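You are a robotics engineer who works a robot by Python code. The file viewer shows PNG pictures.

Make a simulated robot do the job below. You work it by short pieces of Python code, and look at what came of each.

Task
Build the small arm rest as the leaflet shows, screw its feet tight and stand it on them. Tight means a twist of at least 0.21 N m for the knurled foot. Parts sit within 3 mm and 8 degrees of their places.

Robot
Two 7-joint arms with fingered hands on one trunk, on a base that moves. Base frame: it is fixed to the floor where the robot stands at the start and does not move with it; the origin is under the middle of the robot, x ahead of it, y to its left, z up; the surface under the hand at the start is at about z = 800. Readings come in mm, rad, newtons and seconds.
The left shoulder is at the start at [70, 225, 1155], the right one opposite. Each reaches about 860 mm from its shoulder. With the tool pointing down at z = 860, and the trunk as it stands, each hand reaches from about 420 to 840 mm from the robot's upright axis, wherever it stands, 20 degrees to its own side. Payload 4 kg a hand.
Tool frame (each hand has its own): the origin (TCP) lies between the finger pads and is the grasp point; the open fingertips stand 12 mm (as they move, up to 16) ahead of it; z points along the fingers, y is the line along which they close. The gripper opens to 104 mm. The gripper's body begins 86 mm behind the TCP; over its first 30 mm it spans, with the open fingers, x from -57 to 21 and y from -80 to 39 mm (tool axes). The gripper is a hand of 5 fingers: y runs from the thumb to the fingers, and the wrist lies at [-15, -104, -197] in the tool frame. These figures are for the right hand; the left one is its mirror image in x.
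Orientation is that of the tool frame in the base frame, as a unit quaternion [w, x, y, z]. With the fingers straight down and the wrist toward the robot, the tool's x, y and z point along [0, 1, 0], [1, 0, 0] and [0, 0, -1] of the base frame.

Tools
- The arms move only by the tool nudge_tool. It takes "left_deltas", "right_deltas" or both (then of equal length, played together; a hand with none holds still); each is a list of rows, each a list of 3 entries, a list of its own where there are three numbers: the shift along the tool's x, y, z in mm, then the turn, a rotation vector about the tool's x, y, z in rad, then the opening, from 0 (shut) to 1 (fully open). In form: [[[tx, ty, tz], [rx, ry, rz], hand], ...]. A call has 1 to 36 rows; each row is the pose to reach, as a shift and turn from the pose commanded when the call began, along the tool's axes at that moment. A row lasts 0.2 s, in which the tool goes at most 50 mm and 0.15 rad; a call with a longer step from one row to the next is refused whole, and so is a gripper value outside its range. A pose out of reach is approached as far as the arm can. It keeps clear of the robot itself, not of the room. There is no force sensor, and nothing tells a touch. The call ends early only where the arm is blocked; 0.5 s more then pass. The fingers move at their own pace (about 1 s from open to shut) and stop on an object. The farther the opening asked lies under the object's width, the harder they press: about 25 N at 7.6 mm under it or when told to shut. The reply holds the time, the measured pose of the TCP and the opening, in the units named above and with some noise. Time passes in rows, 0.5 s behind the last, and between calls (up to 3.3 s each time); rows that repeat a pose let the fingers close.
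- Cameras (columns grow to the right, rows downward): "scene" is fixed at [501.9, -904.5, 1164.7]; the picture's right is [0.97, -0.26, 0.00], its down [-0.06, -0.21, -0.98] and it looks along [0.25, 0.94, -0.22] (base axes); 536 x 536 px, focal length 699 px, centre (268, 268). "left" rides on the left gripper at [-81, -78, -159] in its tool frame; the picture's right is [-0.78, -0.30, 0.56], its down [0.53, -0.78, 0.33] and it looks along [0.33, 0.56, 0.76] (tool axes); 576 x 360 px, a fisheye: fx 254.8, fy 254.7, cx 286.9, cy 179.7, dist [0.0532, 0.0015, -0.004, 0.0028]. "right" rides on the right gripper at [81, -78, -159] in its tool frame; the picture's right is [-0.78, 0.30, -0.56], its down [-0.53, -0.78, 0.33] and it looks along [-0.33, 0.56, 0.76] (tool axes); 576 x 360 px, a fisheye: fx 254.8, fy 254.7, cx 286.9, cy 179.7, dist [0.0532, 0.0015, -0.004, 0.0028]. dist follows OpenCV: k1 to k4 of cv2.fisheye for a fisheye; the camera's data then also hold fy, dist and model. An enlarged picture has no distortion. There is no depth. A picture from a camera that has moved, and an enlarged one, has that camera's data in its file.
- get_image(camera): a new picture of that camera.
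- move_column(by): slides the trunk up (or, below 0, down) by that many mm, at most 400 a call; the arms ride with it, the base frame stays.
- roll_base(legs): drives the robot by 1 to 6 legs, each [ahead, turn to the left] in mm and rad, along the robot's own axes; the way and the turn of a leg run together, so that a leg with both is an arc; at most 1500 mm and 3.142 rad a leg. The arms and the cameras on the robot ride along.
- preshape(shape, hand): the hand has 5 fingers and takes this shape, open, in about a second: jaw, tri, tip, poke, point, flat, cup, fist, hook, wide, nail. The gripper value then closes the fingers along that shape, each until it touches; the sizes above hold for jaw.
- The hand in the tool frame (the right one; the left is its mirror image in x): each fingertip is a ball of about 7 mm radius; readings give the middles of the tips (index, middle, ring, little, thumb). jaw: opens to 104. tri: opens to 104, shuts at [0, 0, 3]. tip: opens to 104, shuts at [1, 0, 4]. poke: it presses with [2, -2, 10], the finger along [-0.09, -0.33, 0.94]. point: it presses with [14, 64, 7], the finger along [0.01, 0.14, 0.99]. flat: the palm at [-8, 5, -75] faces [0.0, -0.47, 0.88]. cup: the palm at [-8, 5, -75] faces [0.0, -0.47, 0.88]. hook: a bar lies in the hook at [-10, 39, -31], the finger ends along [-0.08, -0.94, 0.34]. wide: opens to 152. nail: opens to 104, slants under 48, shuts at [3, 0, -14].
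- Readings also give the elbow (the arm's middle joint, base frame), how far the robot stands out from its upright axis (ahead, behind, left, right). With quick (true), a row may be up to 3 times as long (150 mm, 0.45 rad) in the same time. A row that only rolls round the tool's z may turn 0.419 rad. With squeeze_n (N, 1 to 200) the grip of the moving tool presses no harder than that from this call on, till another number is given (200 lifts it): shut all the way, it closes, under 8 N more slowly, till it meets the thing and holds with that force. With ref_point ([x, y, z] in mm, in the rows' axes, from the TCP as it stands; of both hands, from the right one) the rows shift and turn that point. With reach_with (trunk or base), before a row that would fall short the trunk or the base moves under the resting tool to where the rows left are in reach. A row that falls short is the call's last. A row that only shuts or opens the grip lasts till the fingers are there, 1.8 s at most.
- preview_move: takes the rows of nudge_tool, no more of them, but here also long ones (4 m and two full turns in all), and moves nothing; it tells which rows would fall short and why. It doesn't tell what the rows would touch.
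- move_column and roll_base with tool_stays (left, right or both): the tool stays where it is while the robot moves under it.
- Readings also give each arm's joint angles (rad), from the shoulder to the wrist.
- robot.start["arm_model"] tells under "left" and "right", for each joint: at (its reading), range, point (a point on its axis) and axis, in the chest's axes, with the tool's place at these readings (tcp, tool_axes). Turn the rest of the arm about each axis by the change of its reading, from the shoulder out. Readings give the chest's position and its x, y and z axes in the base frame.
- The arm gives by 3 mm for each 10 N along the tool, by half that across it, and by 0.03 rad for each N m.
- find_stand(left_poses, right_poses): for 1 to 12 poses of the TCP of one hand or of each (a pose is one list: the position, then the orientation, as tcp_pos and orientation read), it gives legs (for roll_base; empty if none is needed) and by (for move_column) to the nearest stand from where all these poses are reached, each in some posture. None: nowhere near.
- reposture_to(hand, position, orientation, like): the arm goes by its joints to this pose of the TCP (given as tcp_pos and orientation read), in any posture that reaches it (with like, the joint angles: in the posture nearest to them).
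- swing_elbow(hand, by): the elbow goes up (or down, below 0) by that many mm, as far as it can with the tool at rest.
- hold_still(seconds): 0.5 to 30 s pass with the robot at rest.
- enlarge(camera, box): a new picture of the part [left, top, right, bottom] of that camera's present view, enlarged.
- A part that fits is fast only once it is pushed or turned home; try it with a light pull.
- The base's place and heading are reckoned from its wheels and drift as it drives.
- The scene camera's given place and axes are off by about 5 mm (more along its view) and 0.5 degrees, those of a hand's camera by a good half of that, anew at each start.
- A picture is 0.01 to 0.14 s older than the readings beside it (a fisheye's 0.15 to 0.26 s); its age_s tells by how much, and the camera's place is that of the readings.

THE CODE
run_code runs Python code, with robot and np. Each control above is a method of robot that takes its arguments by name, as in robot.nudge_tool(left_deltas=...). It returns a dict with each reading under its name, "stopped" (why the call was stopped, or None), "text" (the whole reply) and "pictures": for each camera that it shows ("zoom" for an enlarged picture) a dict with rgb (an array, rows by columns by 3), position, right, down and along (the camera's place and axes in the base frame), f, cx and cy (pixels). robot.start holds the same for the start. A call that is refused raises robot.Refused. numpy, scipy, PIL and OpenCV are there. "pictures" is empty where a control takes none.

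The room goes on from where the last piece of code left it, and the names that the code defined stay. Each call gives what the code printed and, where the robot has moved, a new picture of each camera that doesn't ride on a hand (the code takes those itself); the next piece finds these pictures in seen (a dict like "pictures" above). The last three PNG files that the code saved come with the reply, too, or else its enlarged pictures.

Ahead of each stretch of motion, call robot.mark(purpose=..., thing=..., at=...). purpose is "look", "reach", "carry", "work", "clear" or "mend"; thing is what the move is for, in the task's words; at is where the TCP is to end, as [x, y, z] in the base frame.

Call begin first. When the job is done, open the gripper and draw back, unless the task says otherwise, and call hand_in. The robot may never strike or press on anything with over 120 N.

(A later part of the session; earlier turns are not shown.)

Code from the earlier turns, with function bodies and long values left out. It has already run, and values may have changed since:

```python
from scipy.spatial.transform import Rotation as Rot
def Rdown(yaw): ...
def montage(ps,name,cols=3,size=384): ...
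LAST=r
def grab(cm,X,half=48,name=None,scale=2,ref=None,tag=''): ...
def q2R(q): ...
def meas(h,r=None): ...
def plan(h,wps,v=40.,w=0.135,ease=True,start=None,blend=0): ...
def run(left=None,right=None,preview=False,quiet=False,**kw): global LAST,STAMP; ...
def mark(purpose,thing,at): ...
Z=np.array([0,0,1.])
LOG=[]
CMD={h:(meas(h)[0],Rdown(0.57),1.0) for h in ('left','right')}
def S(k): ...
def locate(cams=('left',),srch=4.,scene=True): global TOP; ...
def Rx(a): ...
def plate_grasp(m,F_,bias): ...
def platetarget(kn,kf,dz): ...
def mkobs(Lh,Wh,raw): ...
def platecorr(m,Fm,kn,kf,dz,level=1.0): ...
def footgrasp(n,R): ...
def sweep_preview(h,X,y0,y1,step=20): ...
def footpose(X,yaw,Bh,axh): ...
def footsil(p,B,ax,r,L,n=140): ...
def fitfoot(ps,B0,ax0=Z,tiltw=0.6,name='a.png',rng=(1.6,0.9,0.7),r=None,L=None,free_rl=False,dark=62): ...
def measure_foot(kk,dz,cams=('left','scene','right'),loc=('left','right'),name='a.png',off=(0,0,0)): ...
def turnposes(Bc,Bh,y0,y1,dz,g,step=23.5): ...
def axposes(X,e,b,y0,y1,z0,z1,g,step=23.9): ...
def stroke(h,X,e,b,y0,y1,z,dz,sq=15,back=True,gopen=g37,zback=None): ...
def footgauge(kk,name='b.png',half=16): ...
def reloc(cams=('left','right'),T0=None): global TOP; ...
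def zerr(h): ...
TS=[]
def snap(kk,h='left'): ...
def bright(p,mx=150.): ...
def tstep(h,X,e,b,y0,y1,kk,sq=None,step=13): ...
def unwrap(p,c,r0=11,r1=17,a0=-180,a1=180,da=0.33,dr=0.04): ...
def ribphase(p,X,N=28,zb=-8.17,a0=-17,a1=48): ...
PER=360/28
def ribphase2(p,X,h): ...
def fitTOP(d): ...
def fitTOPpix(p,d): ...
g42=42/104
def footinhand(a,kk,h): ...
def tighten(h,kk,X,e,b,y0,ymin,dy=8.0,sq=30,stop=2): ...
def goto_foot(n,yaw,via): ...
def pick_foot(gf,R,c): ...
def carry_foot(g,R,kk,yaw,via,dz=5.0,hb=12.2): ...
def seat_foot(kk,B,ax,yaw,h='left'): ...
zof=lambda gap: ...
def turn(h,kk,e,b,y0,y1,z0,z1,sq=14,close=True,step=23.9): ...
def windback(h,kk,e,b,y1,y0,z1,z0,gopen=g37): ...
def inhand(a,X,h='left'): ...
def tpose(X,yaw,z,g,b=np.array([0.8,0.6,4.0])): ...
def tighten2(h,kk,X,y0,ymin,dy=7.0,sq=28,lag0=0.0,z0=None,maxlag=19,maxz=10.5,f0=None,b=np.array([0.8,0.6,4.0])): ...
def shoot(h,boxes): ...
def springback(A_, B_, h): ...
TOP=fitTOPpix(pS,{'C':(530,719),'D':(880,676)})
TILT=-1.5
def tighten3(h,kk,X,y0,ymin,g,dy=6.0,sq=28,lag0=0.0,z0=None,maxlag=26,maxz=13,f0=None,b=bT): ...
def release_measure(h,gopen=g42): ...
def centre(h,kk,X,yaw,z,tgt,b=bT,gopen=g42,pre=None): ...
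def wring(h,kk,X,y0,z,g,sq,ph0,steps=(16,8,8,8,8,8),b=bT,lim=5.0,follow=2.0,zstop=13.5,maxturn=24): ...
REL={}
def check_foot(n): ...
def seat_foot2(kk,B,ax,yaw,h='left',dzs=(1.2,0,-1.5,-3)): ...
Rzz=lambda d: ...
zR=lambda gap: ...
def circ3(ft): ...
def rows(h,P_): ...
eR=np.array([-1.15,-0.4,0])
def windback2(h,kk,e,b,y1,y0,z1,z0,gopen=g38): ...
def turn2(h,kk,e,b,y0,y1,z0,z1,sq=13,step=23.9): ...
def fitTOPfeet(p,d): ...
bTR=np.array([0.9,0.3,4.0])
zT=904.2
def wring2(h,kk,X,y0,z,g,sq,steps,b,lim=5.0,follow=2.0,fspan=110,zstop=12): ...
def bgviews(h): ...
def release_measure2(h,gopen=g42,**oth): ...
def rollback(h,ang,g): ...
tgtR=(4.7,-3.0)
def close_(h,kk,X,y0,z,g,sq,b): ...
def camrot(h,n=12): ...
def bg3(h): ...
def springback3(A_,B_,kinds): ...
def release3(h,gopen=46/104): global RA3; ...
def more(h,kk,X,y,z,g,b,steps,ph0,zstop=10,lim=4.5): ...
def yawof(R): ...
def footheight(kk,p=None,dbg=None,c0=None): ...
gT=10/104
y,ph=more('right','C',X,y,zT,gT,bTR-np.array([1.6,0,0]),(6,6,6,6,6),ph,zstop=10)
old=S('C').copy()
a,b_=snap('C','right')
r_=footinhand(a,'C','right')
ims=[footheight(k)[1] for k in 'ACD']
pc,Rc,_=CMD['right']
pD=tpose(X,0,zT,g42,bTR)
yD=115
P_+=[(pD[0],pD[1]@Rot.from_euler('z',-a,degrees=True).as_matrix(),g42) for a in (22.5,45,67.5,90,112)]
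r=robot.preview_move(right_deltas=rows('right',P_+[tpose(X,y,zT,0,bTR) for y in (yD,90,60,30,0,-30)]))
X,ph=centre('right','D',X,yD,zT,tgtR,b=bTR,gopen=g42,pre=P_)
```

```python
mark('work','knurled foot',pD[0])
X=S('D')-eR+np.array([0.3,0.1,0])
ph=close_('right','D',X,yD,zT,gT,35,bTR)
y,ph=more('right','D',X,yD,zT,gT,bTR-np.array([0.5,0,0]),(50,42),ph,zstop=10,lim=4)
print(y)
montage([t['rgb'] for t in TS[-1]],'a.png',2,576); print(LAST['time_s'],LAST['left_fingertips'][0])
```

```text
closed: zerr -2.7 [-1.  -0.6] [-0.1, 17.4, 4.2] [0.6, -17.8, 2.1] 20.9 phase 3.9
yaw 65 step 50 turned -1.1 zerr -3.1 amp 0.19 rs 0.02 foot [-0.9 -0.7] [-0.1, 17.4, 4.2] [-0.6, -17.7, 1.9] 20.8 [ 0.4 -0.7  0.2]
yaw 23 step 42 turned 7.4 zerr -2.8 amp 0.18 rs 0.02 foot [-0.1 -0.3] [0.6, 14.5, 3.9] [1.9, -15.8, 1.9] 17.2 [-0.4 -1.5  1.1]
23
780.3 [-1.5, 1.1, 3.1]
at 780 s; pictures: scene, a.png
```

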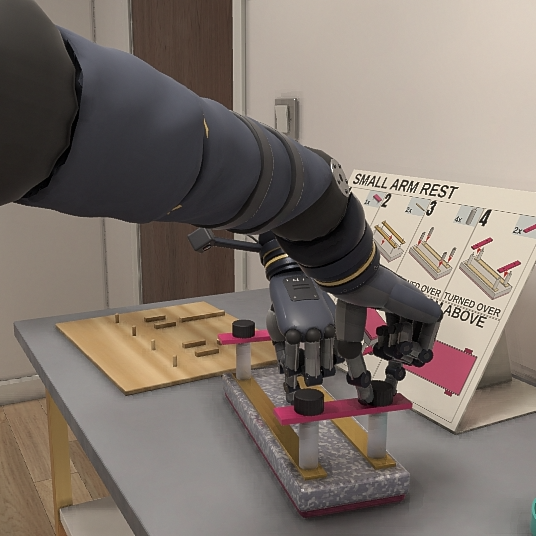

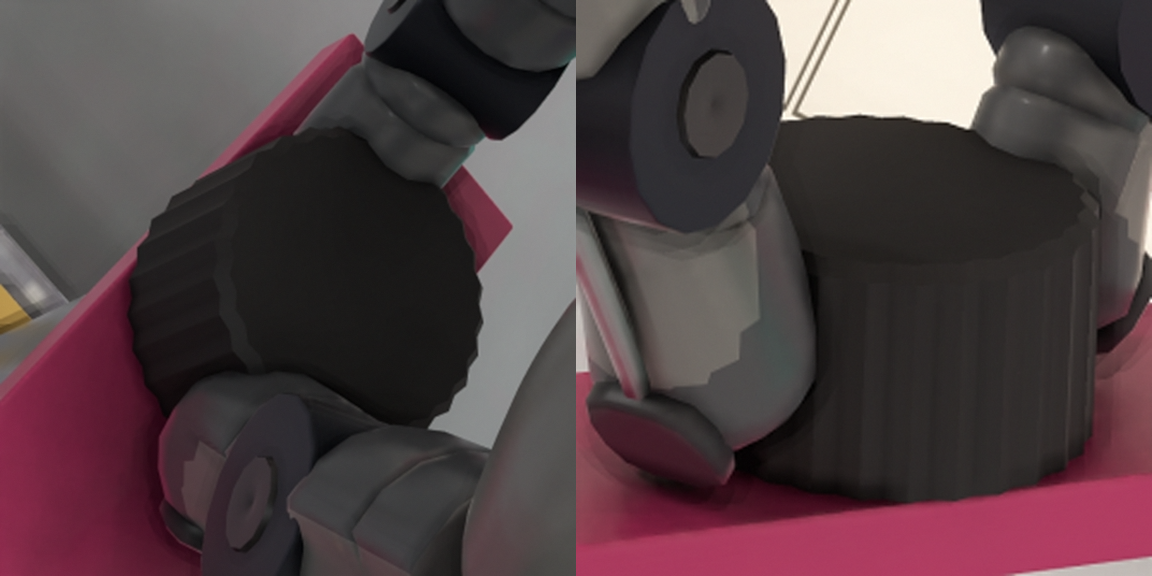

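```python
y,ph=more('right','D',X,y,zT,gT,bTR-np.array([1.2,0,0]),(24,24),ph,zstop=10,lim=4)
print(y,bg3('right'))
montage([t['rgb'] for t in TS[-1]],'a.png',2,576); print(LAST['time_s'],LAST['left_fingertips'][0])
```

```text
yaw -1 step 24 turned 10.6 zerr 0.4 amp 0.18 rs 0.02 foot [-1.3 -1.4] [1.4, 15.5, 4.3] [-1.2, -15.6, 2.0] 16.9 [ 1. -1.  0.]
yaw -25 step 24 turned 2.8 zerr 4.3 amp 0.19 rs 0.02 foot [-2.  -0.8] [0.7, 15.1, 4.3] [-0.7, -15.8, 2.3] 16.4 [ 0.4 -1.4  0.1]
-25 [('L', [123, 82, 161, 120]), ('L', [73, 21, 111, 59]), ('L', [133, 46, 171, 84]), ('T', [301, 43, 339, 81]), ('T', [339, 56, 377, 94])]
782.6 [-1.5, 1.1, 3.1]
at 783 s; pictures: scene, a.png
```

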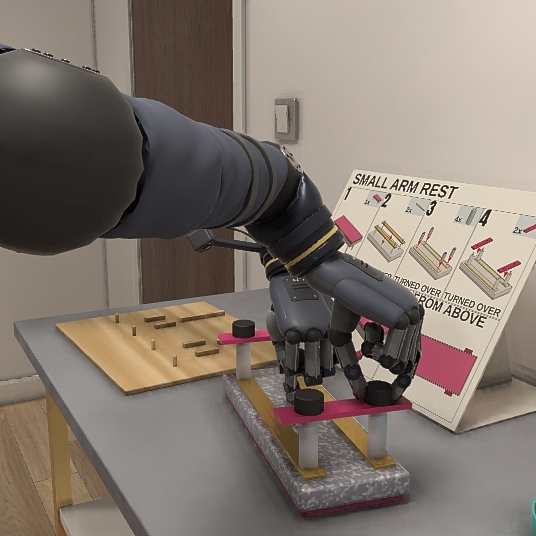

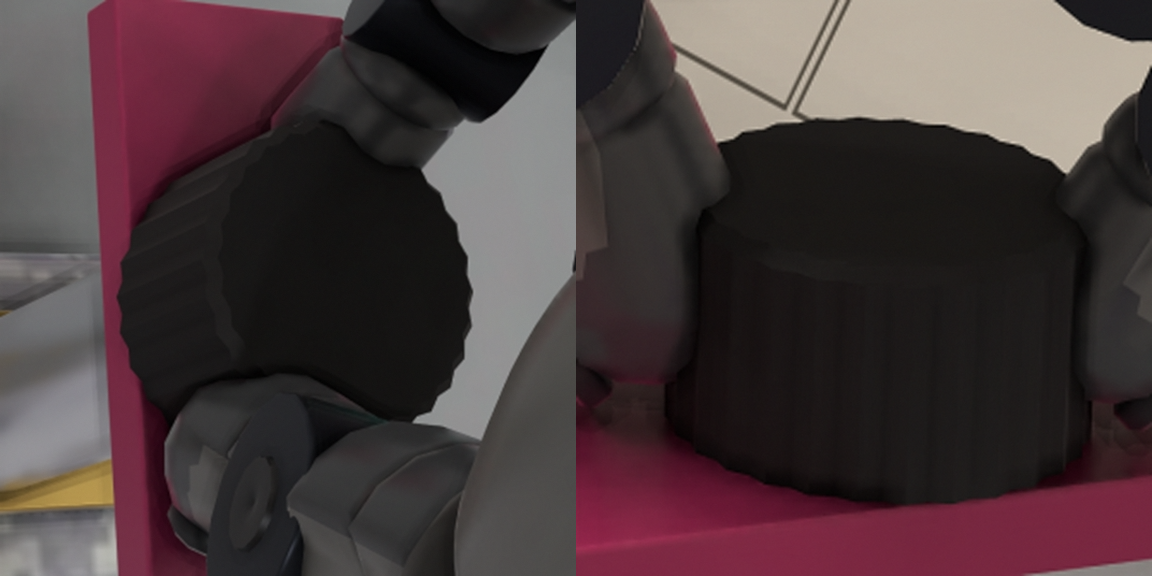

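```python
x=release3('right',44/104)
locate(('left',),srch=6)
X=S('D')-eR; yD=80
X,ph=centre('right','D',X,yD,zT,tgtR,b=bTR,gopen=g42,pre=rollback('right',yD+25-4,44/104)); print(X-S('D'),zerr('right'))
ph=close_('right','D',X,yD,zT,gT,35,bTR)
y,ph=more('right','D',X,yD,zT,gT,bTR-np.array([1.2,0,0]),(24,16),ph,zstop=10,lim=4)
if y==40 and zerr('right')<10: y,ph=more('right','D',X,y,zT,gT,bTR-np.array([1.6,0,0]),(8,8,8,8),ph,zstop=10,lim=4)
print(y,bg3('right'))
montage([t['rgb'] for t in TS[-1]],'a.png',2,576); print(LAST['time_s'],LAST['left_fingertips'][0])
```

```text
5 reading before/after 4.3 1.5
n 11 102 cam shift [-0.7   2.09 -0.91] rot mrad [-9.  -2.9 -4.4] sd [0.19 0.22 0.11] res 0.083
tcp shift [-0.74  0.53  0.18] torque 0.15
top [  1.12  -4.67 225.07] n {'scene': 11, 'left': 21} rms 0.71 cam [ 0.31 -2.07 -1.29  0.59  0.17  1.31]
open: foot in hand [ 4.4 -3.6 10.8] phase 10.9
[ 1.31 -0.15  0.  ] 0.23234600914904996
closed: zerr -1.8 [-0.  -0.2] [-0.1, 17.1, 4.5] [0.6, -16.5, 2.7] 19.5 phase 10.8
yaw 56 step 24 turned 9.5 zerr 4.9 amp 0.19 rs 0.02 foot [-2.2 -0.7] [-0.1, 17.1, 4.5] [-5.1, -16.6, 1.7] 19.0 [-1.4  0.3 -0.3]
yaw 40 step 16 turned -0.4 zerr -2.8 amp 0.19 rs 0.02 foot [-1.8 -1.8] [1.9, 13.9, 3.1] [-4.7, -14.6, 1.7] 16.3 [0.7 0.2 0.5]
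yaw 32 step 8 turned -0.5 zerr 1.8 amp 0.19 rs 0.02 foot [-2.6 -1.2] [0.6, 12.3, 3.1] [-7.1, -15.2, 1.9] 15.9 [ 0.3  0.1 -0.6]
yaw 24 step 8 turned 3.8 zerr 5.9 amp 0.18 rs 0.02 foot [-5.5 -1.6] [0.6, 12.3, 3.1] [-7.7, -15.2, 2.1] 14.7 [ 0.2  0.2 -0.3]
creep
24 [('L', [297, 13, 335, 51]), ('L', [240, 89, 278, 127]), ('L', [240, 26, 278, 64]), ('L', [297, 47, 335, 85]), ('L', [264, 70, 302, 108])]
792.8 [-1.7, 3.0, 3.8]
at 793 s; pictures: scene, a.png
```

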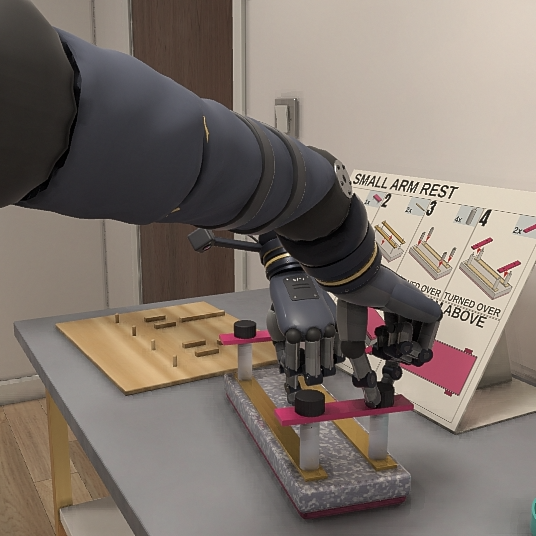

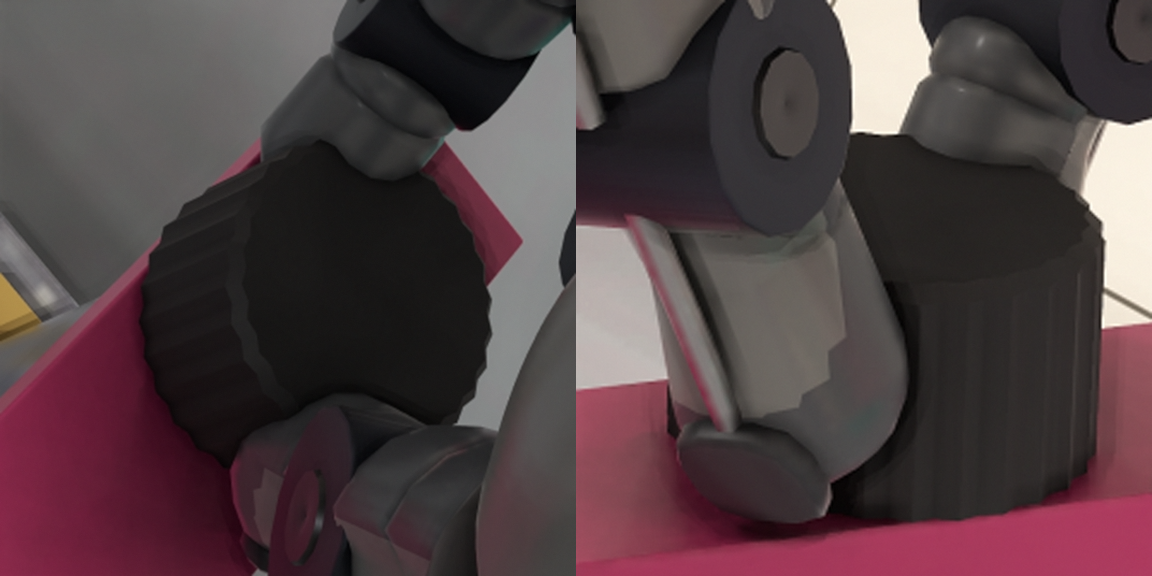

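```python
x=release3('right',44/104)
old=S('D').copy(); locate(('left',),srch=6); print(S('D')-old,'left err',np.round(meas('left')[0]-CMD['left'][0],1),LAST['left_fingertips'][0])
X=S('D')-eR; yD=40
X,ph=centre('right','D',X,yD,zT,(tgtR[0]+1.2,tgtR[1]),b=bTR,gopen=g42,pre=[tpose(X,yy,zT,44/104,bTR) for yy in (24,32)]); print(X-S('D'),zerr('right'))
ph=close_('right','D',X,yD,zT,gT,35,bTR)
y,ph=more('right','D',X,yD,zT,gT,bTR-np.array([0.8,0,0]),(8,8),ph,zstop=10,lim=4.5)
y,ph=more('right','D',X,y,zT,gT,bTR-np.array([1.4,0,0]),(6,6,6,6),ph,zstop=9.5,lim=4.5)
montage([t['rgb'] for t in TS[-1]],'a.png',2,576); print(LAST['time_s'],LAST['left_fingertips'][0])
```

```text
6 reading before/after 5.9 -1.3
n 115 0 cam shift [ 1.5  -0.96  1.32] rot mrad [-0.7  4.2 -6.2] sd [0.09 0.15 0.12] res 0.021
tcp shift [ 0.59 -1.75  0.9 ] torque 0.21
top [  1.82  -7.1  220.14] n {'scene': 12, 'left': 21} rms 0.62 cam [-0.05 -2.11 -0.47  0.97  0.39  1.29]
[ 0.14 -2.63  0.  ] left err [-2.4 -3.5  9.6] [-1.7, 3.0, 3.8]
open: foot in hand [ 5.  -3.1 10.9] phase 11.5
[ 1.54 -0.18  0.  ] 1.613022319993301
closed: zerr -1.0 [ 1.4 -1.4] [0.1, 16.6, 4.4] [-1.6, -18.2, 2.9] 14.8 phase 11.5
yaw 32 step 8 turned 1.6 zerr 0.0 amp 0.19 rs 0.02 foot [-2.4 -3.3] [1.1, 11.7, 4.6] [-5.7, -15.7, 2.3] 13.4 [-1.4  3.  -0.2]
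yaw 24 step 8 turned 0.8 zerr 10.3 amp 0.19 rs 0.02 foot [-4.2 -2.4] [1.9, 15.5, 4.9] [-8.5, -20.3, 2.9] 11.6 [-0.2  1.7  1.2]
enough
yaw 18 step 6 turned 2.4 zerr -0.3 amp 0.19 rs 0.02 foot [-3.8 -1.9] [1.8, 16.7, 5.2] [-8.5, -20.3, 2.9] 11.4 [0.  0.6 1.6]
yaw 12 step 6 turned 1.7 zerr -4.1 amp 0.19 rs 0.02 foot [-0.9 -2.7] [1.8, 16.7, 5.2] [-7.2, -19.9, 3.4] 12.1 [ 0.8 -2.7  0.6]
yaw 6 step 6 turned 0.0 zerr -2.9 amp 0.19 rs 0.02 foot [ 0.9 -1.7] [1.3, 17.9, 5.1] [-6.6, -18.1, 3.2] 14.2 [ 0.6 -3.9  0.4]
yaw 0 step 6 turned 0.3 zerr -5.8 amp 0.19 rs 0.02 foot [ 2.3 -3. ] [1.7, 16.5, 4.9] [-9.2, -18.6, 2.8] 11.6 [ 1.  -6.   0.6]
804.2 [-1.6, 2.7, 4.2]
at 804 s; pictures: scene, a.png
```

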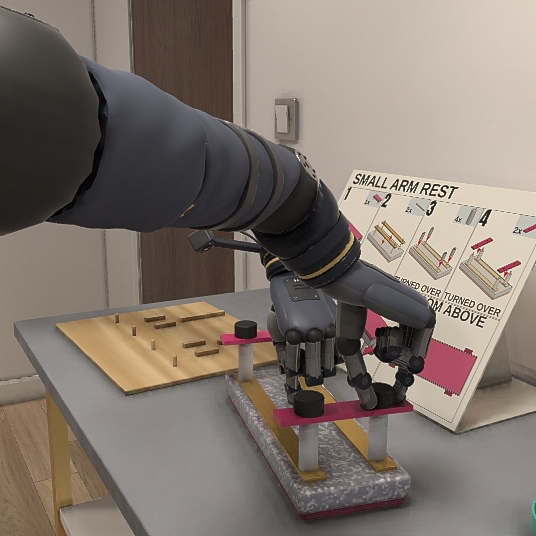

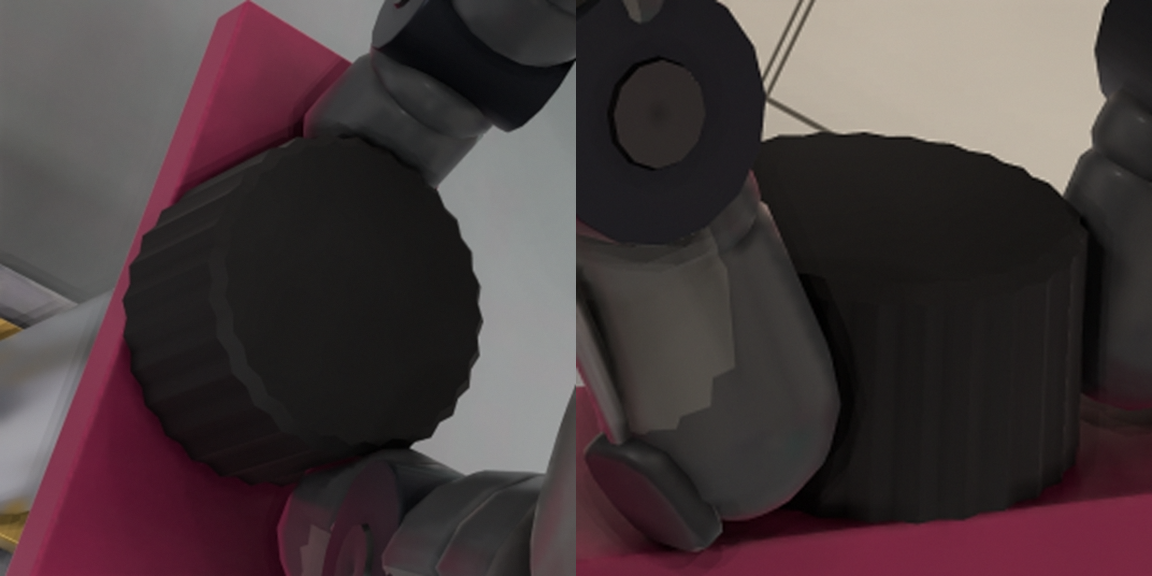

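```python
pc,Rc,_=CMD['right']
run(right=[(pc,Rc,46/104)]*3)
old=S('D').copy(); locate(('left',),srch=8); print(S('D')-old,'left err',np.round(meas('left')[0]-CMD['left'][0],1),LAST['left_fingertips'][0],LAST['right_fingertips'])
a,b_=snap('D','right'); r_=footinhand(a,'D','right'); print(r_,'rel',(r_[0]-np.degrees(TOP[2]))%PER)
montage([a['rgb'],b_['rgb'],grab('scene',S('D')+20*Z,70)['rgb'],grab('left',S('D')+10*Z,60)['rgb']],'a.png',2,576)
```

```text
right tcp [ 764.2 -330.8  905.4] err [ 0.39 -1.3   1.2 ] rot err mrad [-5.66 -4.93 -0.07] grip 45.1 elbow [469.9, -585.8, 1158.8] chest z 1236.1 t 805.8
top [  1.53  -8.82 211.64] n {'scene': 11, 'left': 19} rms 0.59 cam [ 0.   -2.13  0.26 -0.25 -0.12 -0.14]
[-1.25 -2.05  0.  ] left err [-1.4 -5.  11.3] [-1.6, 2.7, 4.2] [[-0.5, 29.5, 3.7], [-8.9, -4.9, -46.5], [-25.1, -7.5, -54.5], [-36.0, -8.3, -62.9], [0.0, -31.2, 3.2]]
(np.float64(4.5313907269988505), np.float64(0.19171025241135975), np.float64(0.02303086286120523), array([ 2.35, -5.62, 10.65])) rel 5.262734421476326
at 806 s; pictures: scene, a.png
```

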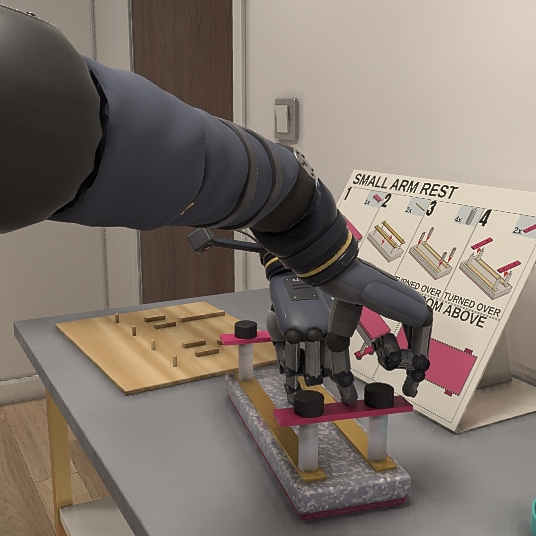

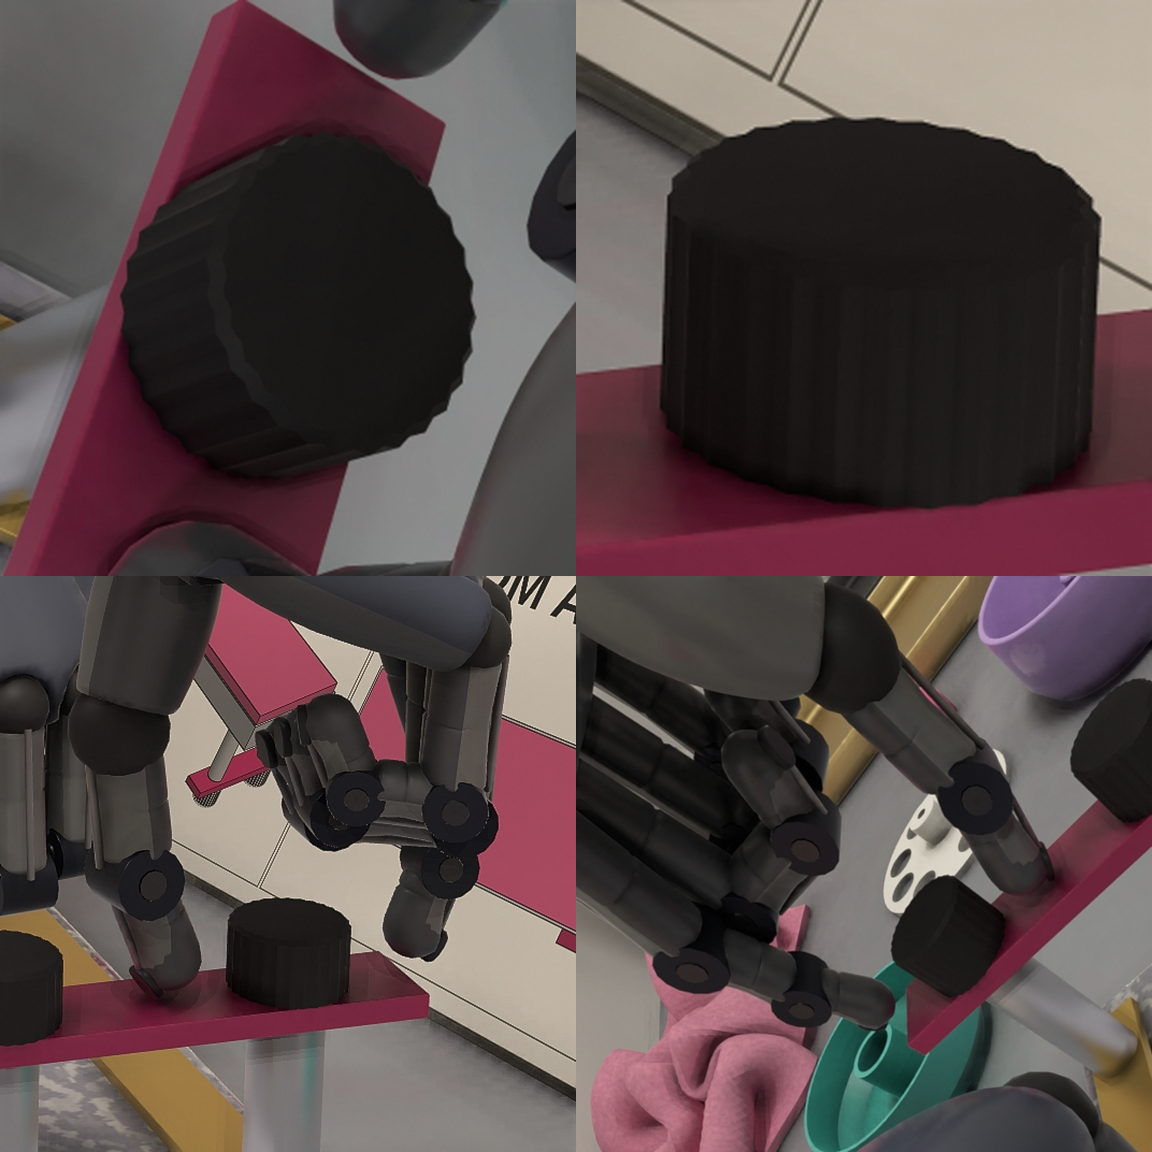

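```python
def more(h,kk,X,y,z,g,b,steps,ph0,zstop=10,lim=4.8):
    why=None
    for dy in steps:
        n=int(np.ceil(dy/8.4)); P_=[tpose(X,y-dy*(i+1)/n,z,g,b) for i in range(n)]; y-=dy
        run(**{h:P_+[P_[-1]]},quiet=True)
        a,b_=snap(kk,h); ph,am,rs,f=footinhand(a,kk,h); ft=LAST[h+'_fingertips']
        t=(ph0-ph+1.5)%PER-1.5; ph0=ph
        print('yaw %.0f step %d turned %.1f zerr %.1f'%(y,dy,t,zerr(h)),'foot',np.round(f[:2]-tgtR,1),ft[0],ft[4],LAST[h+'_grip_width'],np.round(meas(h)[0]-CMD[h][0],1),LAST['time_s'])
        if zerr(h)>=zstop: why='enough'; break
        if abs(f[0]-tgtR[0])>lim or min(ft[0][2],ft[4][2])<-1.5 or LAST[h+'_grip_width']<10 or ft[4][0]<-6.5: why='creep'; break
    print(why); return y,ph0,why
X=S('D')-eR; yD=30
X,ph=centre('right','D',X,yD,zT,(tgtR[0]-1.3,tgtR[1]),b=bTR,gopen=g42,pre=[tpose(X,yy,zT,44/104,bTR) for yy in (0,8,16,24)]); print(X-S('D'),zerr('right'))
ph=close_('right','D',X,yD,zT,gT,30,bTR)
y,ph,why=more('right','D',X,yD,zT,gT,bTR-np.array([0.5,0,0]),(8,6),ph,zstop=10)
if not why: y,ph,why=more('right','D',X,y,zT,gT,bTR-np.array([0.8,0,0]),(6,6,6,6,6,6),ph,zstop=10)
montage([t['rgb'] for t in TS[-1]],'a.png',2,576); print(LAST['time_s'],LAST['left_fingertips'][0])
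```

```text
open: foot in hand [ 6.1 -3.1 11.1] phase 4.3
[-0.01  2.26  0.  ] -7.255734680495819
closed: zerr -4.5 [-3.  -0.8] [0.1, 18.1, 5.3] [-3.4, -20.0, 2.7] 17.5 phase 4.3
yaw 22 step 8 turned 0.7 zerr 0.2 foot [-3.7 -0.1] [1.7, 18.3, 4.4] [-6.5, -19.2, 4.0] 15.1 [ 1.1  1.4 -0.3] 810.3
yaw 16 step 6 turned 2.4 zerr 6.2 foot [-4.5 -1. ] [0.9, 16.6, 4.9] [-8.9, -19.0, 3.2] 14.6 [ 0.4  1.7 -0.3] 811.3
creep
811.3 [-1.6, 2.7, 4.2]
at 811 s; pictures: scene, a.png
```

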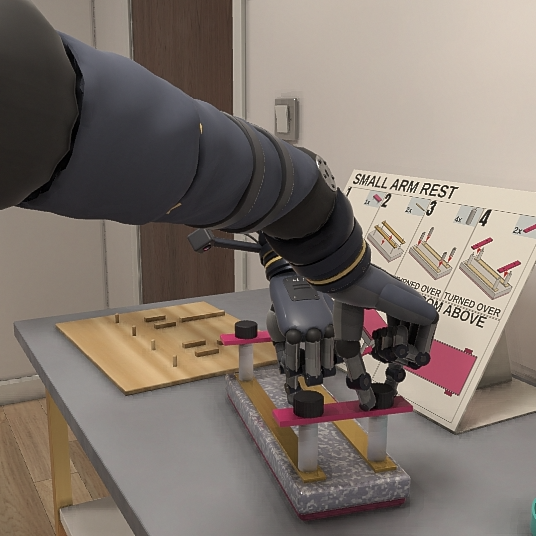

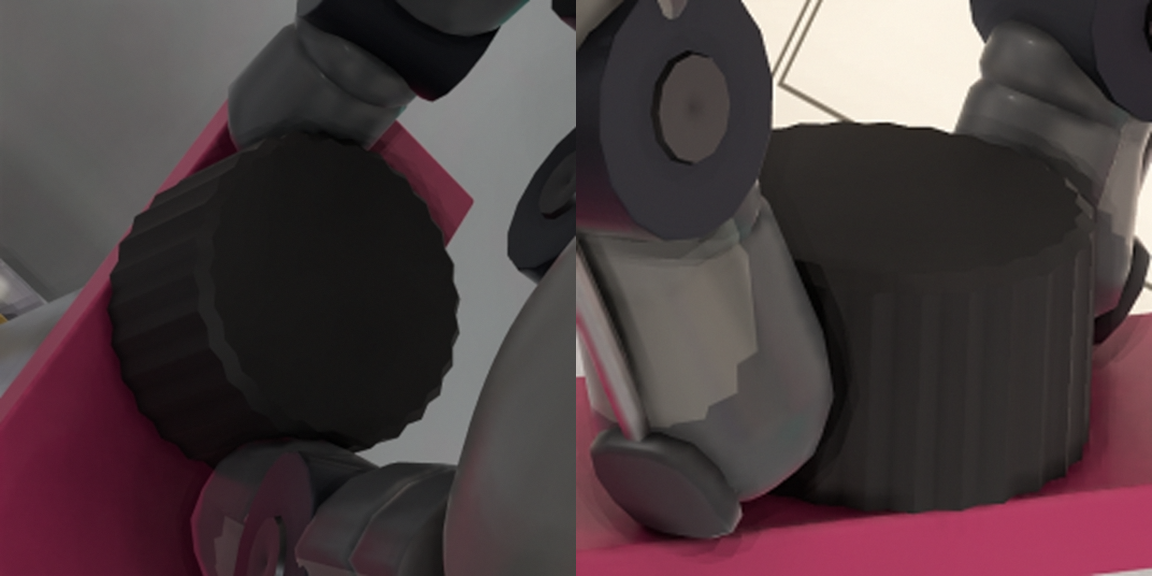

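```python
for st,cm,r in LOG:
    if r.get('right_shape')=='tip' and r['time_s']>755:
        R=q2R(r['right_orientation']); ze=Rot.from_matrix(R@cm['right'][1].T).as_rotvec()*1e3
        ft=r['right_fingertips']
        print('%.0f y%.0f g%.0f w%.1f'%(r['time_s'],yawof(cm['right'][1]),cm['right'][2]*104,r['right_grip_width']),ft[0],ft[1],ft[4],np.round(ze).astype(int),np.round(np.array(r['right_tcp_pos'])-cm['right'][0],1))
```

```text
756 y-23 g46 w46.3 [0.1, 30.5, 4.0] [-9.5, -2.6, -46.5] [-0.4, -30.8, 3.5] [ 1 -1  1] [-1.5  0.  -0.2]
758 y33 g44 w44.1 [0.8, 28.3, 4.3] [-9.5, -2.6, -46.5] [0.5, -29.6, 3.1] [-3  0  0] [-1.7 -0.2  0.2]
759 y33 g42 w42.8 [0.1, 28.2, 3.5] [-8.3, -4.2, -46.6] [-0.1, -28.4, 2.2] [-3  0  0] [-1.4 -0.2  0.2]
761 y33 g10 w23.7 [1.3, 18.7, 3.1] [-7.8, -3.7, -53.0] [-1.3, -16.3, 1.9] [-3 -3 -4] [ 0.9 -2.  -0.6]
762 y25 g10 w23.1 [2.3, 18.1, 3.4] [-7.6, -2.8, -59.0] [-1.9, -17.2, 2.7] [-1 -2 -2] [ 0.3 -2.1 -0.3]
763 y19 g10 w22.5 [2.3, 18.1, 3.4] [-7.6, -2.8, -59.0] [-1.9, -17.2, 2.7] [-3 -2  2] [-0.  -1.9 -0.4]
763 y13 g10 w22.6 [2.6, 16.6, 2.9] [-7.6, -2.8, -59.0] [-2.8, -16.3, 2.4] [-3  0  1] [ 0.5 -1.7 -0.7]
765 y7 g10 w18.1 [-0.2, 14.7, 3.2] [-8.0, -2.0, -59.9] [0.9, -14.8, 2.0] [-4 -2 -2] [ 0.4  1.4 -0.7]
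766 y1 g10 w21.1 [7.6, 12.9, 2.5] [-8.2, -1.8, -59.0] [2.5, -14.2, 1.6] [-9 -5 -6] [ 0.3 -4.2 -0.7]
766 y-5 g10 w16.0 [-0.1, 13.3, 2.5] [-8.2, -1.8, -59.0] [-2.9, -13.9, 2.2] [-5 -5  4] [ 0.3  0.9 -0.1]
767 y-11 g10 w15.4 [2.2, 13.6, 3.1] [-8.2, -1.8, -59.0] [-2.7, -13.5, 2.0] [ 2 -2  8] [-0.9  0.3 -0.4]
768 y-17 g10 w15.7 [0.0, 14.4, 2.8] [-8.2, -1.8, -59.0] [-3.1, -15.0, 1.6] [ 3 -6 11] [-0.7  0.2 -0.3]
770 y-17 g46 w47.2 [0.0, 30.0, 4.6] [-8.7, -4.2, -46.9] [0.1, -30.3, 1.5] [ 3 -6  1] [-1.  -0.2 -0.2]
774 y115 g42 w43.5 [0.7, 28.4, 4.3] [-8.7, -4.2, -46.9] [-0.3, -29.6, 2.8] [ 0  0 -3] [ 1.2 -0.5  0.2]
776 y115 g10 w20.9 [-0.1, 17.4, 4.2] [-8.1, -3.1, -58.4] [0.6, -17.8, 2.1] [ 0  2 -3] [-0.5  0.4 -0.7]
778 y65 g10 w20.8 [-0.1, 17.4, 4.2] [-8.1, -1.6, -58.5] [-0.6, -17.7, 1.9] [ 7  0 -3] [ 0.4 -0.7  0.2]
780 y23 g10 w17.2 [0.6, 14.5, 3.9] [-8.1, -1.6, -58.5] [1.9, -15.8, 1.9] [-2 -3 -3] [-0.4 -1.5  1.1]
781 y-1 g10 w16.9 [1.4, 15.5, 4.3] [-8.1, -1.6, -58.5] [-1.2, -15.6, 2.0] [-4 -9  0] [ 1. -1.  0.]
783 y-25 g10 w16.4 [0.7, 15.1, 4.3] [-8.1, -1.6, -58.5] [-0.7, -15.8, 2.3] [-4 -5  4] [ 0.4 -1.4  0.1]
785 y-25 g44 w43.7 [0.1, 29.7, 3.5] [-8.4, -3.5, -46.1] [0.0, -30.5, 2.5] [-7  0  2] [-1.7 -1.   0.8]
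787 y80 g42 w41.9 [0.0, 28.1, 4.5] [-8.4, -3.5, -46.1] [0.6, -28.7, 2.2] [ 4 -4  0] [ 0.3  0.4 -0.5]
789 y80 g10 w19.5 [-0.1, 17.1, 4.5] [-7.5, -3.1, -57.8] [0.6, -16.5, 2.7] [ 2 -4 -2] [ 0.6 -0.2 -0.1]
790 y56 g10 w19.0 [-0.1, 17.1, 4.5] [-7.5, -3.1, -57.8] [-5.1, -16.6, 1.7] [ 4 -4  5] [-1.4  0.3 -0.3]
791 y40 g10 w16.3 [1.9, 13.9, 3.1] [-7.5, -3.1, -57.8] [-4.7, -14.6, 1.7] [-2 -5 -3] [0.7 0.2 0.5]
792 y32 g10 w15.9 [0.6, 12.3, 3.1] [-7.5, -3.1, -57.8] [-7.1, -15.2, 1.9] [ 2 -3  2] [ 0.3  0.1 -0.6]
793 y24 g10 w14.7 [0.6, 12.3, 3.1] [-7.5, -3.1, -57.8] [-7.7, -15.2, 2.1] [5 0 6] [ 0.2  0.2 -0.3]
795 y24 g44 w45.2 [0.3, 29.0, 3.2] [-9.6, -3.3, -47.0] [-0.8, -29.5, 2.9] [ 0  0 -1] [ 0.2 -0.6 -0.2]
796 y40 g42 w41.9 [0.7, 28.4, 4.3] [-7.7, -4.5, -47.3] [0.8, -29.1, 2.8] [-5 -6  2] [ 2.3 -0.7  0.3]
798 y40 g10 w14.8 [0.1, 16.6, 4.4] [-9.2, -2.6, -46.9] [-1.6, -18.2, 2.9] [-3 -6 -1] [ 2.3 -0.2  0.6]
799 y32 g10 w13.4 [1.1, 11.7, 4.6] [-7.2, -2.3, -55.7] [-5.7, -15.7, 2.3] [ 3 -5  0] [-1.4  3.  -0.2]
801 y24 g10 w11.6 [1.9, 15.5, 4.9] [-8.0, -3.0, -57.1] [-8.5, -20.3, 2.9] [-2 -6 10] [-0.2  1.7  1.2]
802 y18 g10 w11.4 [1.8, 16.7, 5.2] [-8.0, -3.0, -57.1] [-8.5, -20.3, 2.9] [1 1 0] [0.  0.6 1.6]
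802 y12 g10 w12.1 [1.8, 16.7, 5.2] [-8.0, -3.0, -57.1] [-7.2, -19.9, 3.4] [-1 -4 -4] [ 0.8 -2.7  0.6]
803 y6 g10 w14.2 [1.3, 17.9, 5.1] [-8.4, -5.2, -55.2] [-6.6, -18.1, 3.2] [-7 -3 -3] [ 0.6 -3.9  0.4]
804 y0 g10 w11.6 [1.7, 16.5, 4.9] [-7.1, -2.0, -58.3] [-9.2, -18.6, 2.8] [-11  -5  -6] [ 1.  -6.   0.6]
806 y0 g46 w45.1 [-0.5, 29.5, 3.7] [-8.9, -4.9, -46.5] [0.0, -31.2, 3.2] [-6 -5  0] [ 0.4 -1.3  1.2]
808 y30 g42 w42.6 [0.3, 28.4, 4.0] [-9.1, -4.7, -47.8] [-0.4, -28.7, 3.3] [ 1 -6 -7] [ 1.5 -2.1  1.1]
809 y30 g10 w17.5 [0.1, 18.1, 5.3] [-8.0, -2.3, -50.5] [-3.4, -20.0, 2.7] [ 1 -4 -4] [ 0.7  0.6 -0.6]
810 y22 g10 w15.1 [1.7, 18.3, 4.4] [-8.0, -4.1, -50.2] [-6.5, -19.2, 4.0] [-1 -6  0] [ 1.1  1.4 -0.3]
811 y16 g10 w14.6 [0.9, 16.6, 4.9] [-7.7, -0.8, -57.6] [-8.9, -19.0, 3.2] [ 2 -2  6] [ 0.4  1.7 -0.3]
at 811 s; pictures: none, as the robot has not moved
```

```python
x=release3('right',44/104)
old=S('D').copy(); locate(('left',),srch=6); print(S('D')-old,'left err',np.round(meas('left')[0]-CMD['left'][0],1),LAST['left_fingertips'][0])
a,b_=snap('D','right'); r_=footinhand(a,'D','right'); print(r_,'rel',(r_[0]-np.degrees(TOP[2]))%PER)
montage([a['rgb'],b_['rgb']],'a.png',2,576)
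```

```text
7 reading before/after 6.2 -3.9
n 33 20 cam shift [ 2.16 -6.5  -2.18] rot mrad [ 8.1 -6.3  2. ] sd [1.99 3.14 0.71] res 0.31
tcp shift [ 3.24 -5.03 -1.97] torque -0.07
top [  1.22  -9.32 208.06] n {'scene': 12, 'left': 21} rms 0.67 cam [ 0.15 -2.53  0.09  0.33 -0.27 -0.18]
[-0.71 -0.64  0.  ] left err [-1.6 -5.3 11.2] [-1.6, 2.7, 4.2]
(np.float64(12.64763046727282), np.float64(0.18550582638917593), np.float64(0.019912227362451906), array([ 3.01, -4.51,  9.71])) rel 0.7265098408371333
at 813 s; pictures: scene, a.png
```

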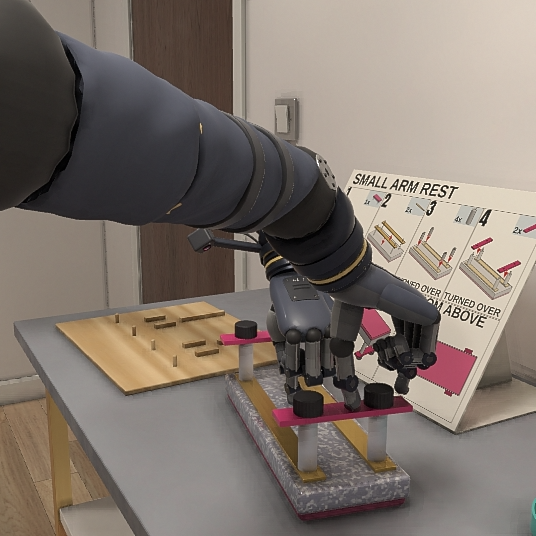

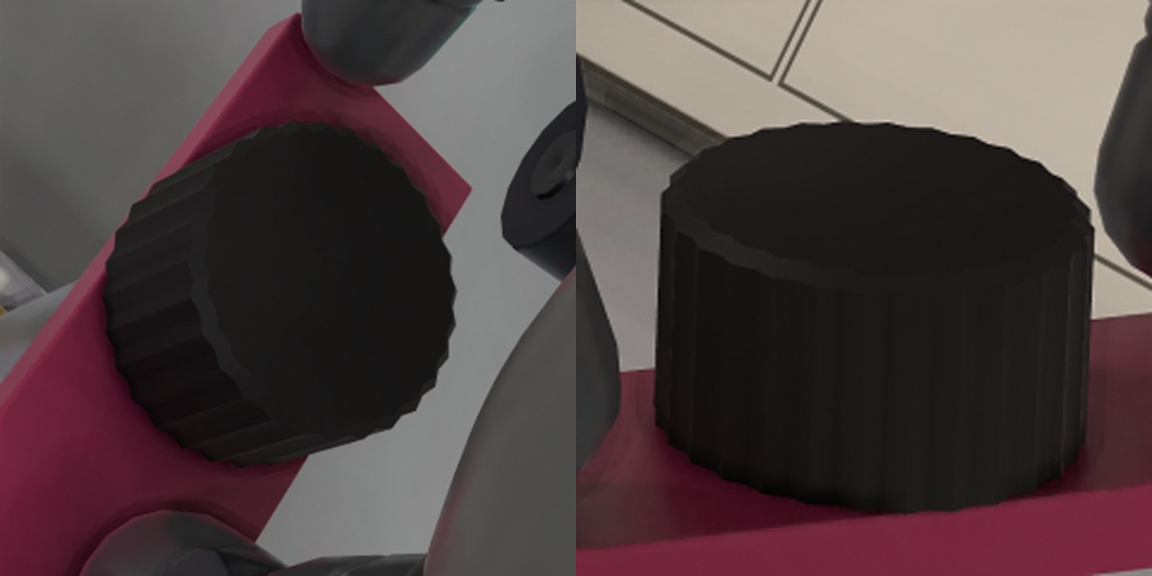

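```python
X=S('D')-eR; yD=16; zT2=905.0
X,ph=centre('right','D',X,yD,zT2,tgtR,b=bTR,gopen=g42); print(X-S('D'),zerr('right'),np.round(meas('right')[0]-CMD['right'][0],1))
pg=tpose(X,yD,zT2,g42,bTR)
run(right=[pg]+[(pg[0],pg[1],gT)]*6,squeeze_n=35,quiet=True)
t0=LAST['time_s']; a,b_=snap('D','right'); ph,am,rs,f0=footinhand(a,'D','right'); ft=LAST['right_fingertips']
print('closed zerr %.1f'%zerr('right'),np.round(f0[:2]-tgtR,1),ft,LAST['right_grip_width'],ph,np.round(meas('right')[0]-CMD['right'][0],1),t0)
montage([a['rgb'],b_['rgb']],'a.png',2,576)
```

```text
open: foot in hand [ 5.4 -3.4 11.5] phase 12.4
[0.67 0.83 0.  ] -5.440700595709645 [ 0.1 -1.8  0.4]
closed zerr -3.8 [1.4 0.2] [[0.9, 16.8, 3.3], [-8.0, -2.7, -58.5], [-25.0, -5.1, -65.7], [-37.6, -6.3, -70.5], [-0.9, -16.6, 2.2]] 23.0 12.657193207259095 [ 0.9 -1.6 -2.2] 815.8
at 816 s; pictures: scene, a.png
```

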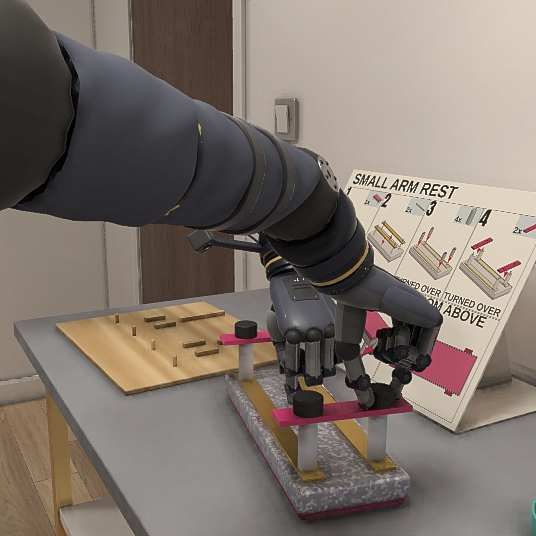

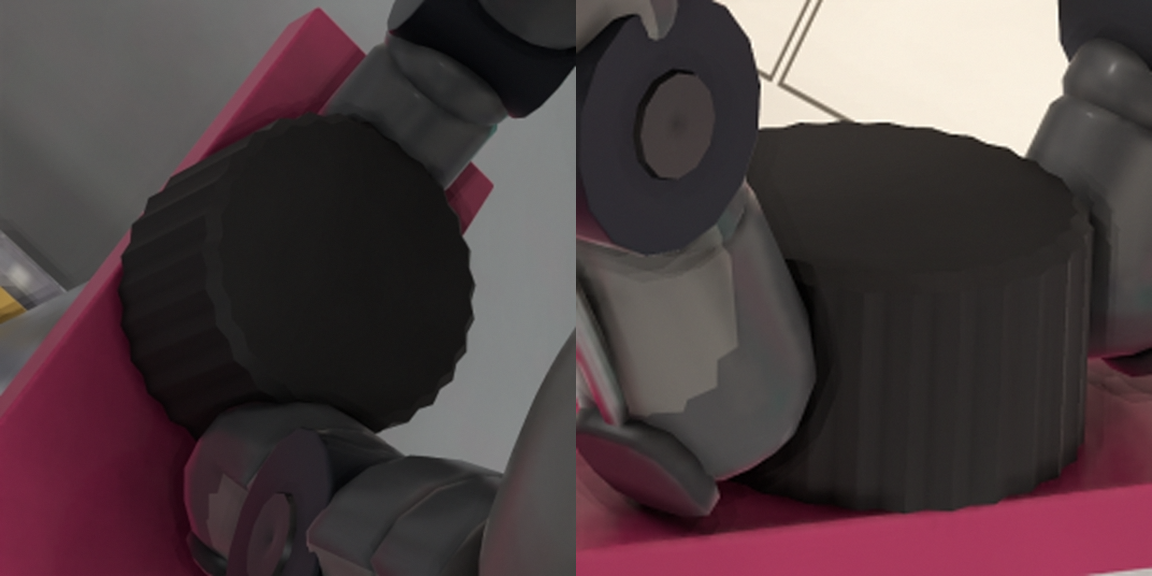

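```python
y,ph,why=more('right','D',X,yD,zT2,gT,bTR-np.array([0.8,0,0]),(8,),ph,zstop=9)
if not why: y,ph,why=more('right','D',X,y,zT2,gT,bTR-np.array([1.5,0,0]),(6,6,6,6,6,6),ph,zstop=8)
montage([t['rgb'] for t in TS[-1]],'a.png',2,576); print(LAST['time_s'],LAST['left_fingertips'][0],bg3('right'))
```

```text
yaw 8 step 8 turned 0.4 zerr 2.0 foot [0.2 0.3] [0.9, 16.8, 3.3] [-4.1, -16.7, 1.8] 22.8 [ 1.4 -2.3 -1.4] 816.6
None
yaw 2 step 6 turned 0.0 zerr 1.9 foot [-0.4 -0.8] [0.9, 16.8, 3.3] [-5.3, -16.9, 2.0] 21.9 [ 1.6 -1.2 -1. ] 817.3
yaw -4 step 6 turned 0.2 zerr 3.3 foot [ 0.  -0.8] [3.7, 17.2, 4.0] [-2.6, -16.8, 2.1] 23.3 [ 1.7 -3.7 -0.7] 818.2
yaw -10 step 6 turned 1.1 zerr 10.4 foot [ 0.7 -1.2] [0.1, 16.1, 3.4] [-3.4, -18.5, 2.0] 22.5 [ 2.1 -1.5 -2.4] 819.1
enough
819.1 [-1.6, 2.7, 4.2] [('L', [159, 70, 197, 108]), ('L', [55, 29, 93, 67]), ('L', [128, 4, 166, 42]), ('L', [175, 39, 213, 77]), ('T', [338, 78, 376, 116]), ('T', [374, 98, 412, 136])]
at 819 s; pictures: scene, a.png
```

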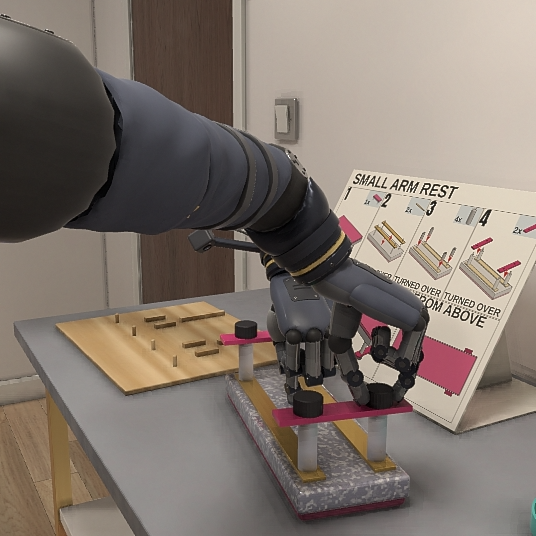

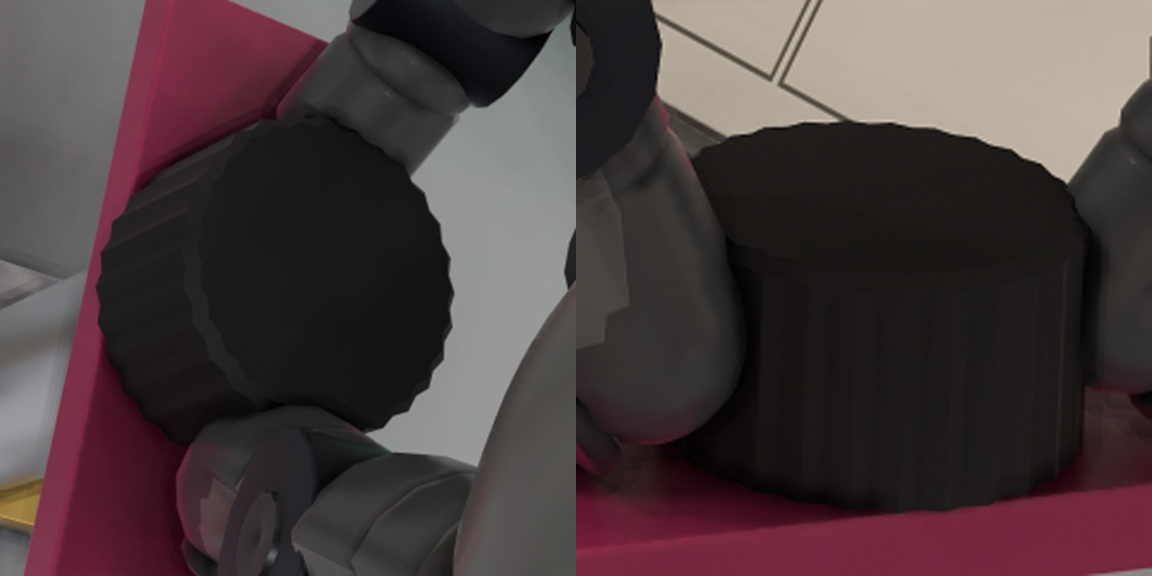

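```python
x=release3('right',46/104)
old=S('D').copy(); locate(('left',),srch=6); print(S('D')-old,'left err',np.round(meas('left')[0]-CMD['left'][0],1),LAST['left_fingertips'][0])
a,b_=snap('D','right'); r_=footinhand(a,'D','right'); print(r_,'rel',(r_[0]-np.degrees(TOP[2]))%PER)
ims=[footheight(k)[1] for k in 'ACD']; montage(ims,'a.png',2,576)
```

```text
6 reading before/after 10.4 3.2
n 29 74 cam shift [0.18 1.96 2.03] rot mrad [-1.4 -0.3 -7.4] sd [0.26 0.45 0.1 ] res 0.123
tcp shift [-0.44  1.24  2.19] torque 0.25
top [  1.25  -9.17 207.45] n {'scene': 10, 'left': 21} rms 0.66 cam [ 0.16 -2.38  0.23  0.17 -0.21 -0.1 ]
[-0.04  0.13  0.  ] left err [-2.5 -5.  10.7] [-1.6, 2.7, 4.2]
(np.float64(11.392153305325555), np.float64(0.18768734093006237), np.float64(0.022728024522217644), array([ 3.05, -3.39, 11.14])) rel 12.36304363172237
A height 15.729 n 147 res 0.122 0.027 centre [-0.1  -1.04] rel phase 10.2 11.5
C height 15.674 n 116 res 0.093 0.034 centre [-0.25 -0.89] rel phase 3.0 4.3
D height 15.668 n 146 res 0.046 0.023 centre [-0.34 -1.14] rel phase 12.5 12.2
at 821 s; pictures: scene, a.png
```

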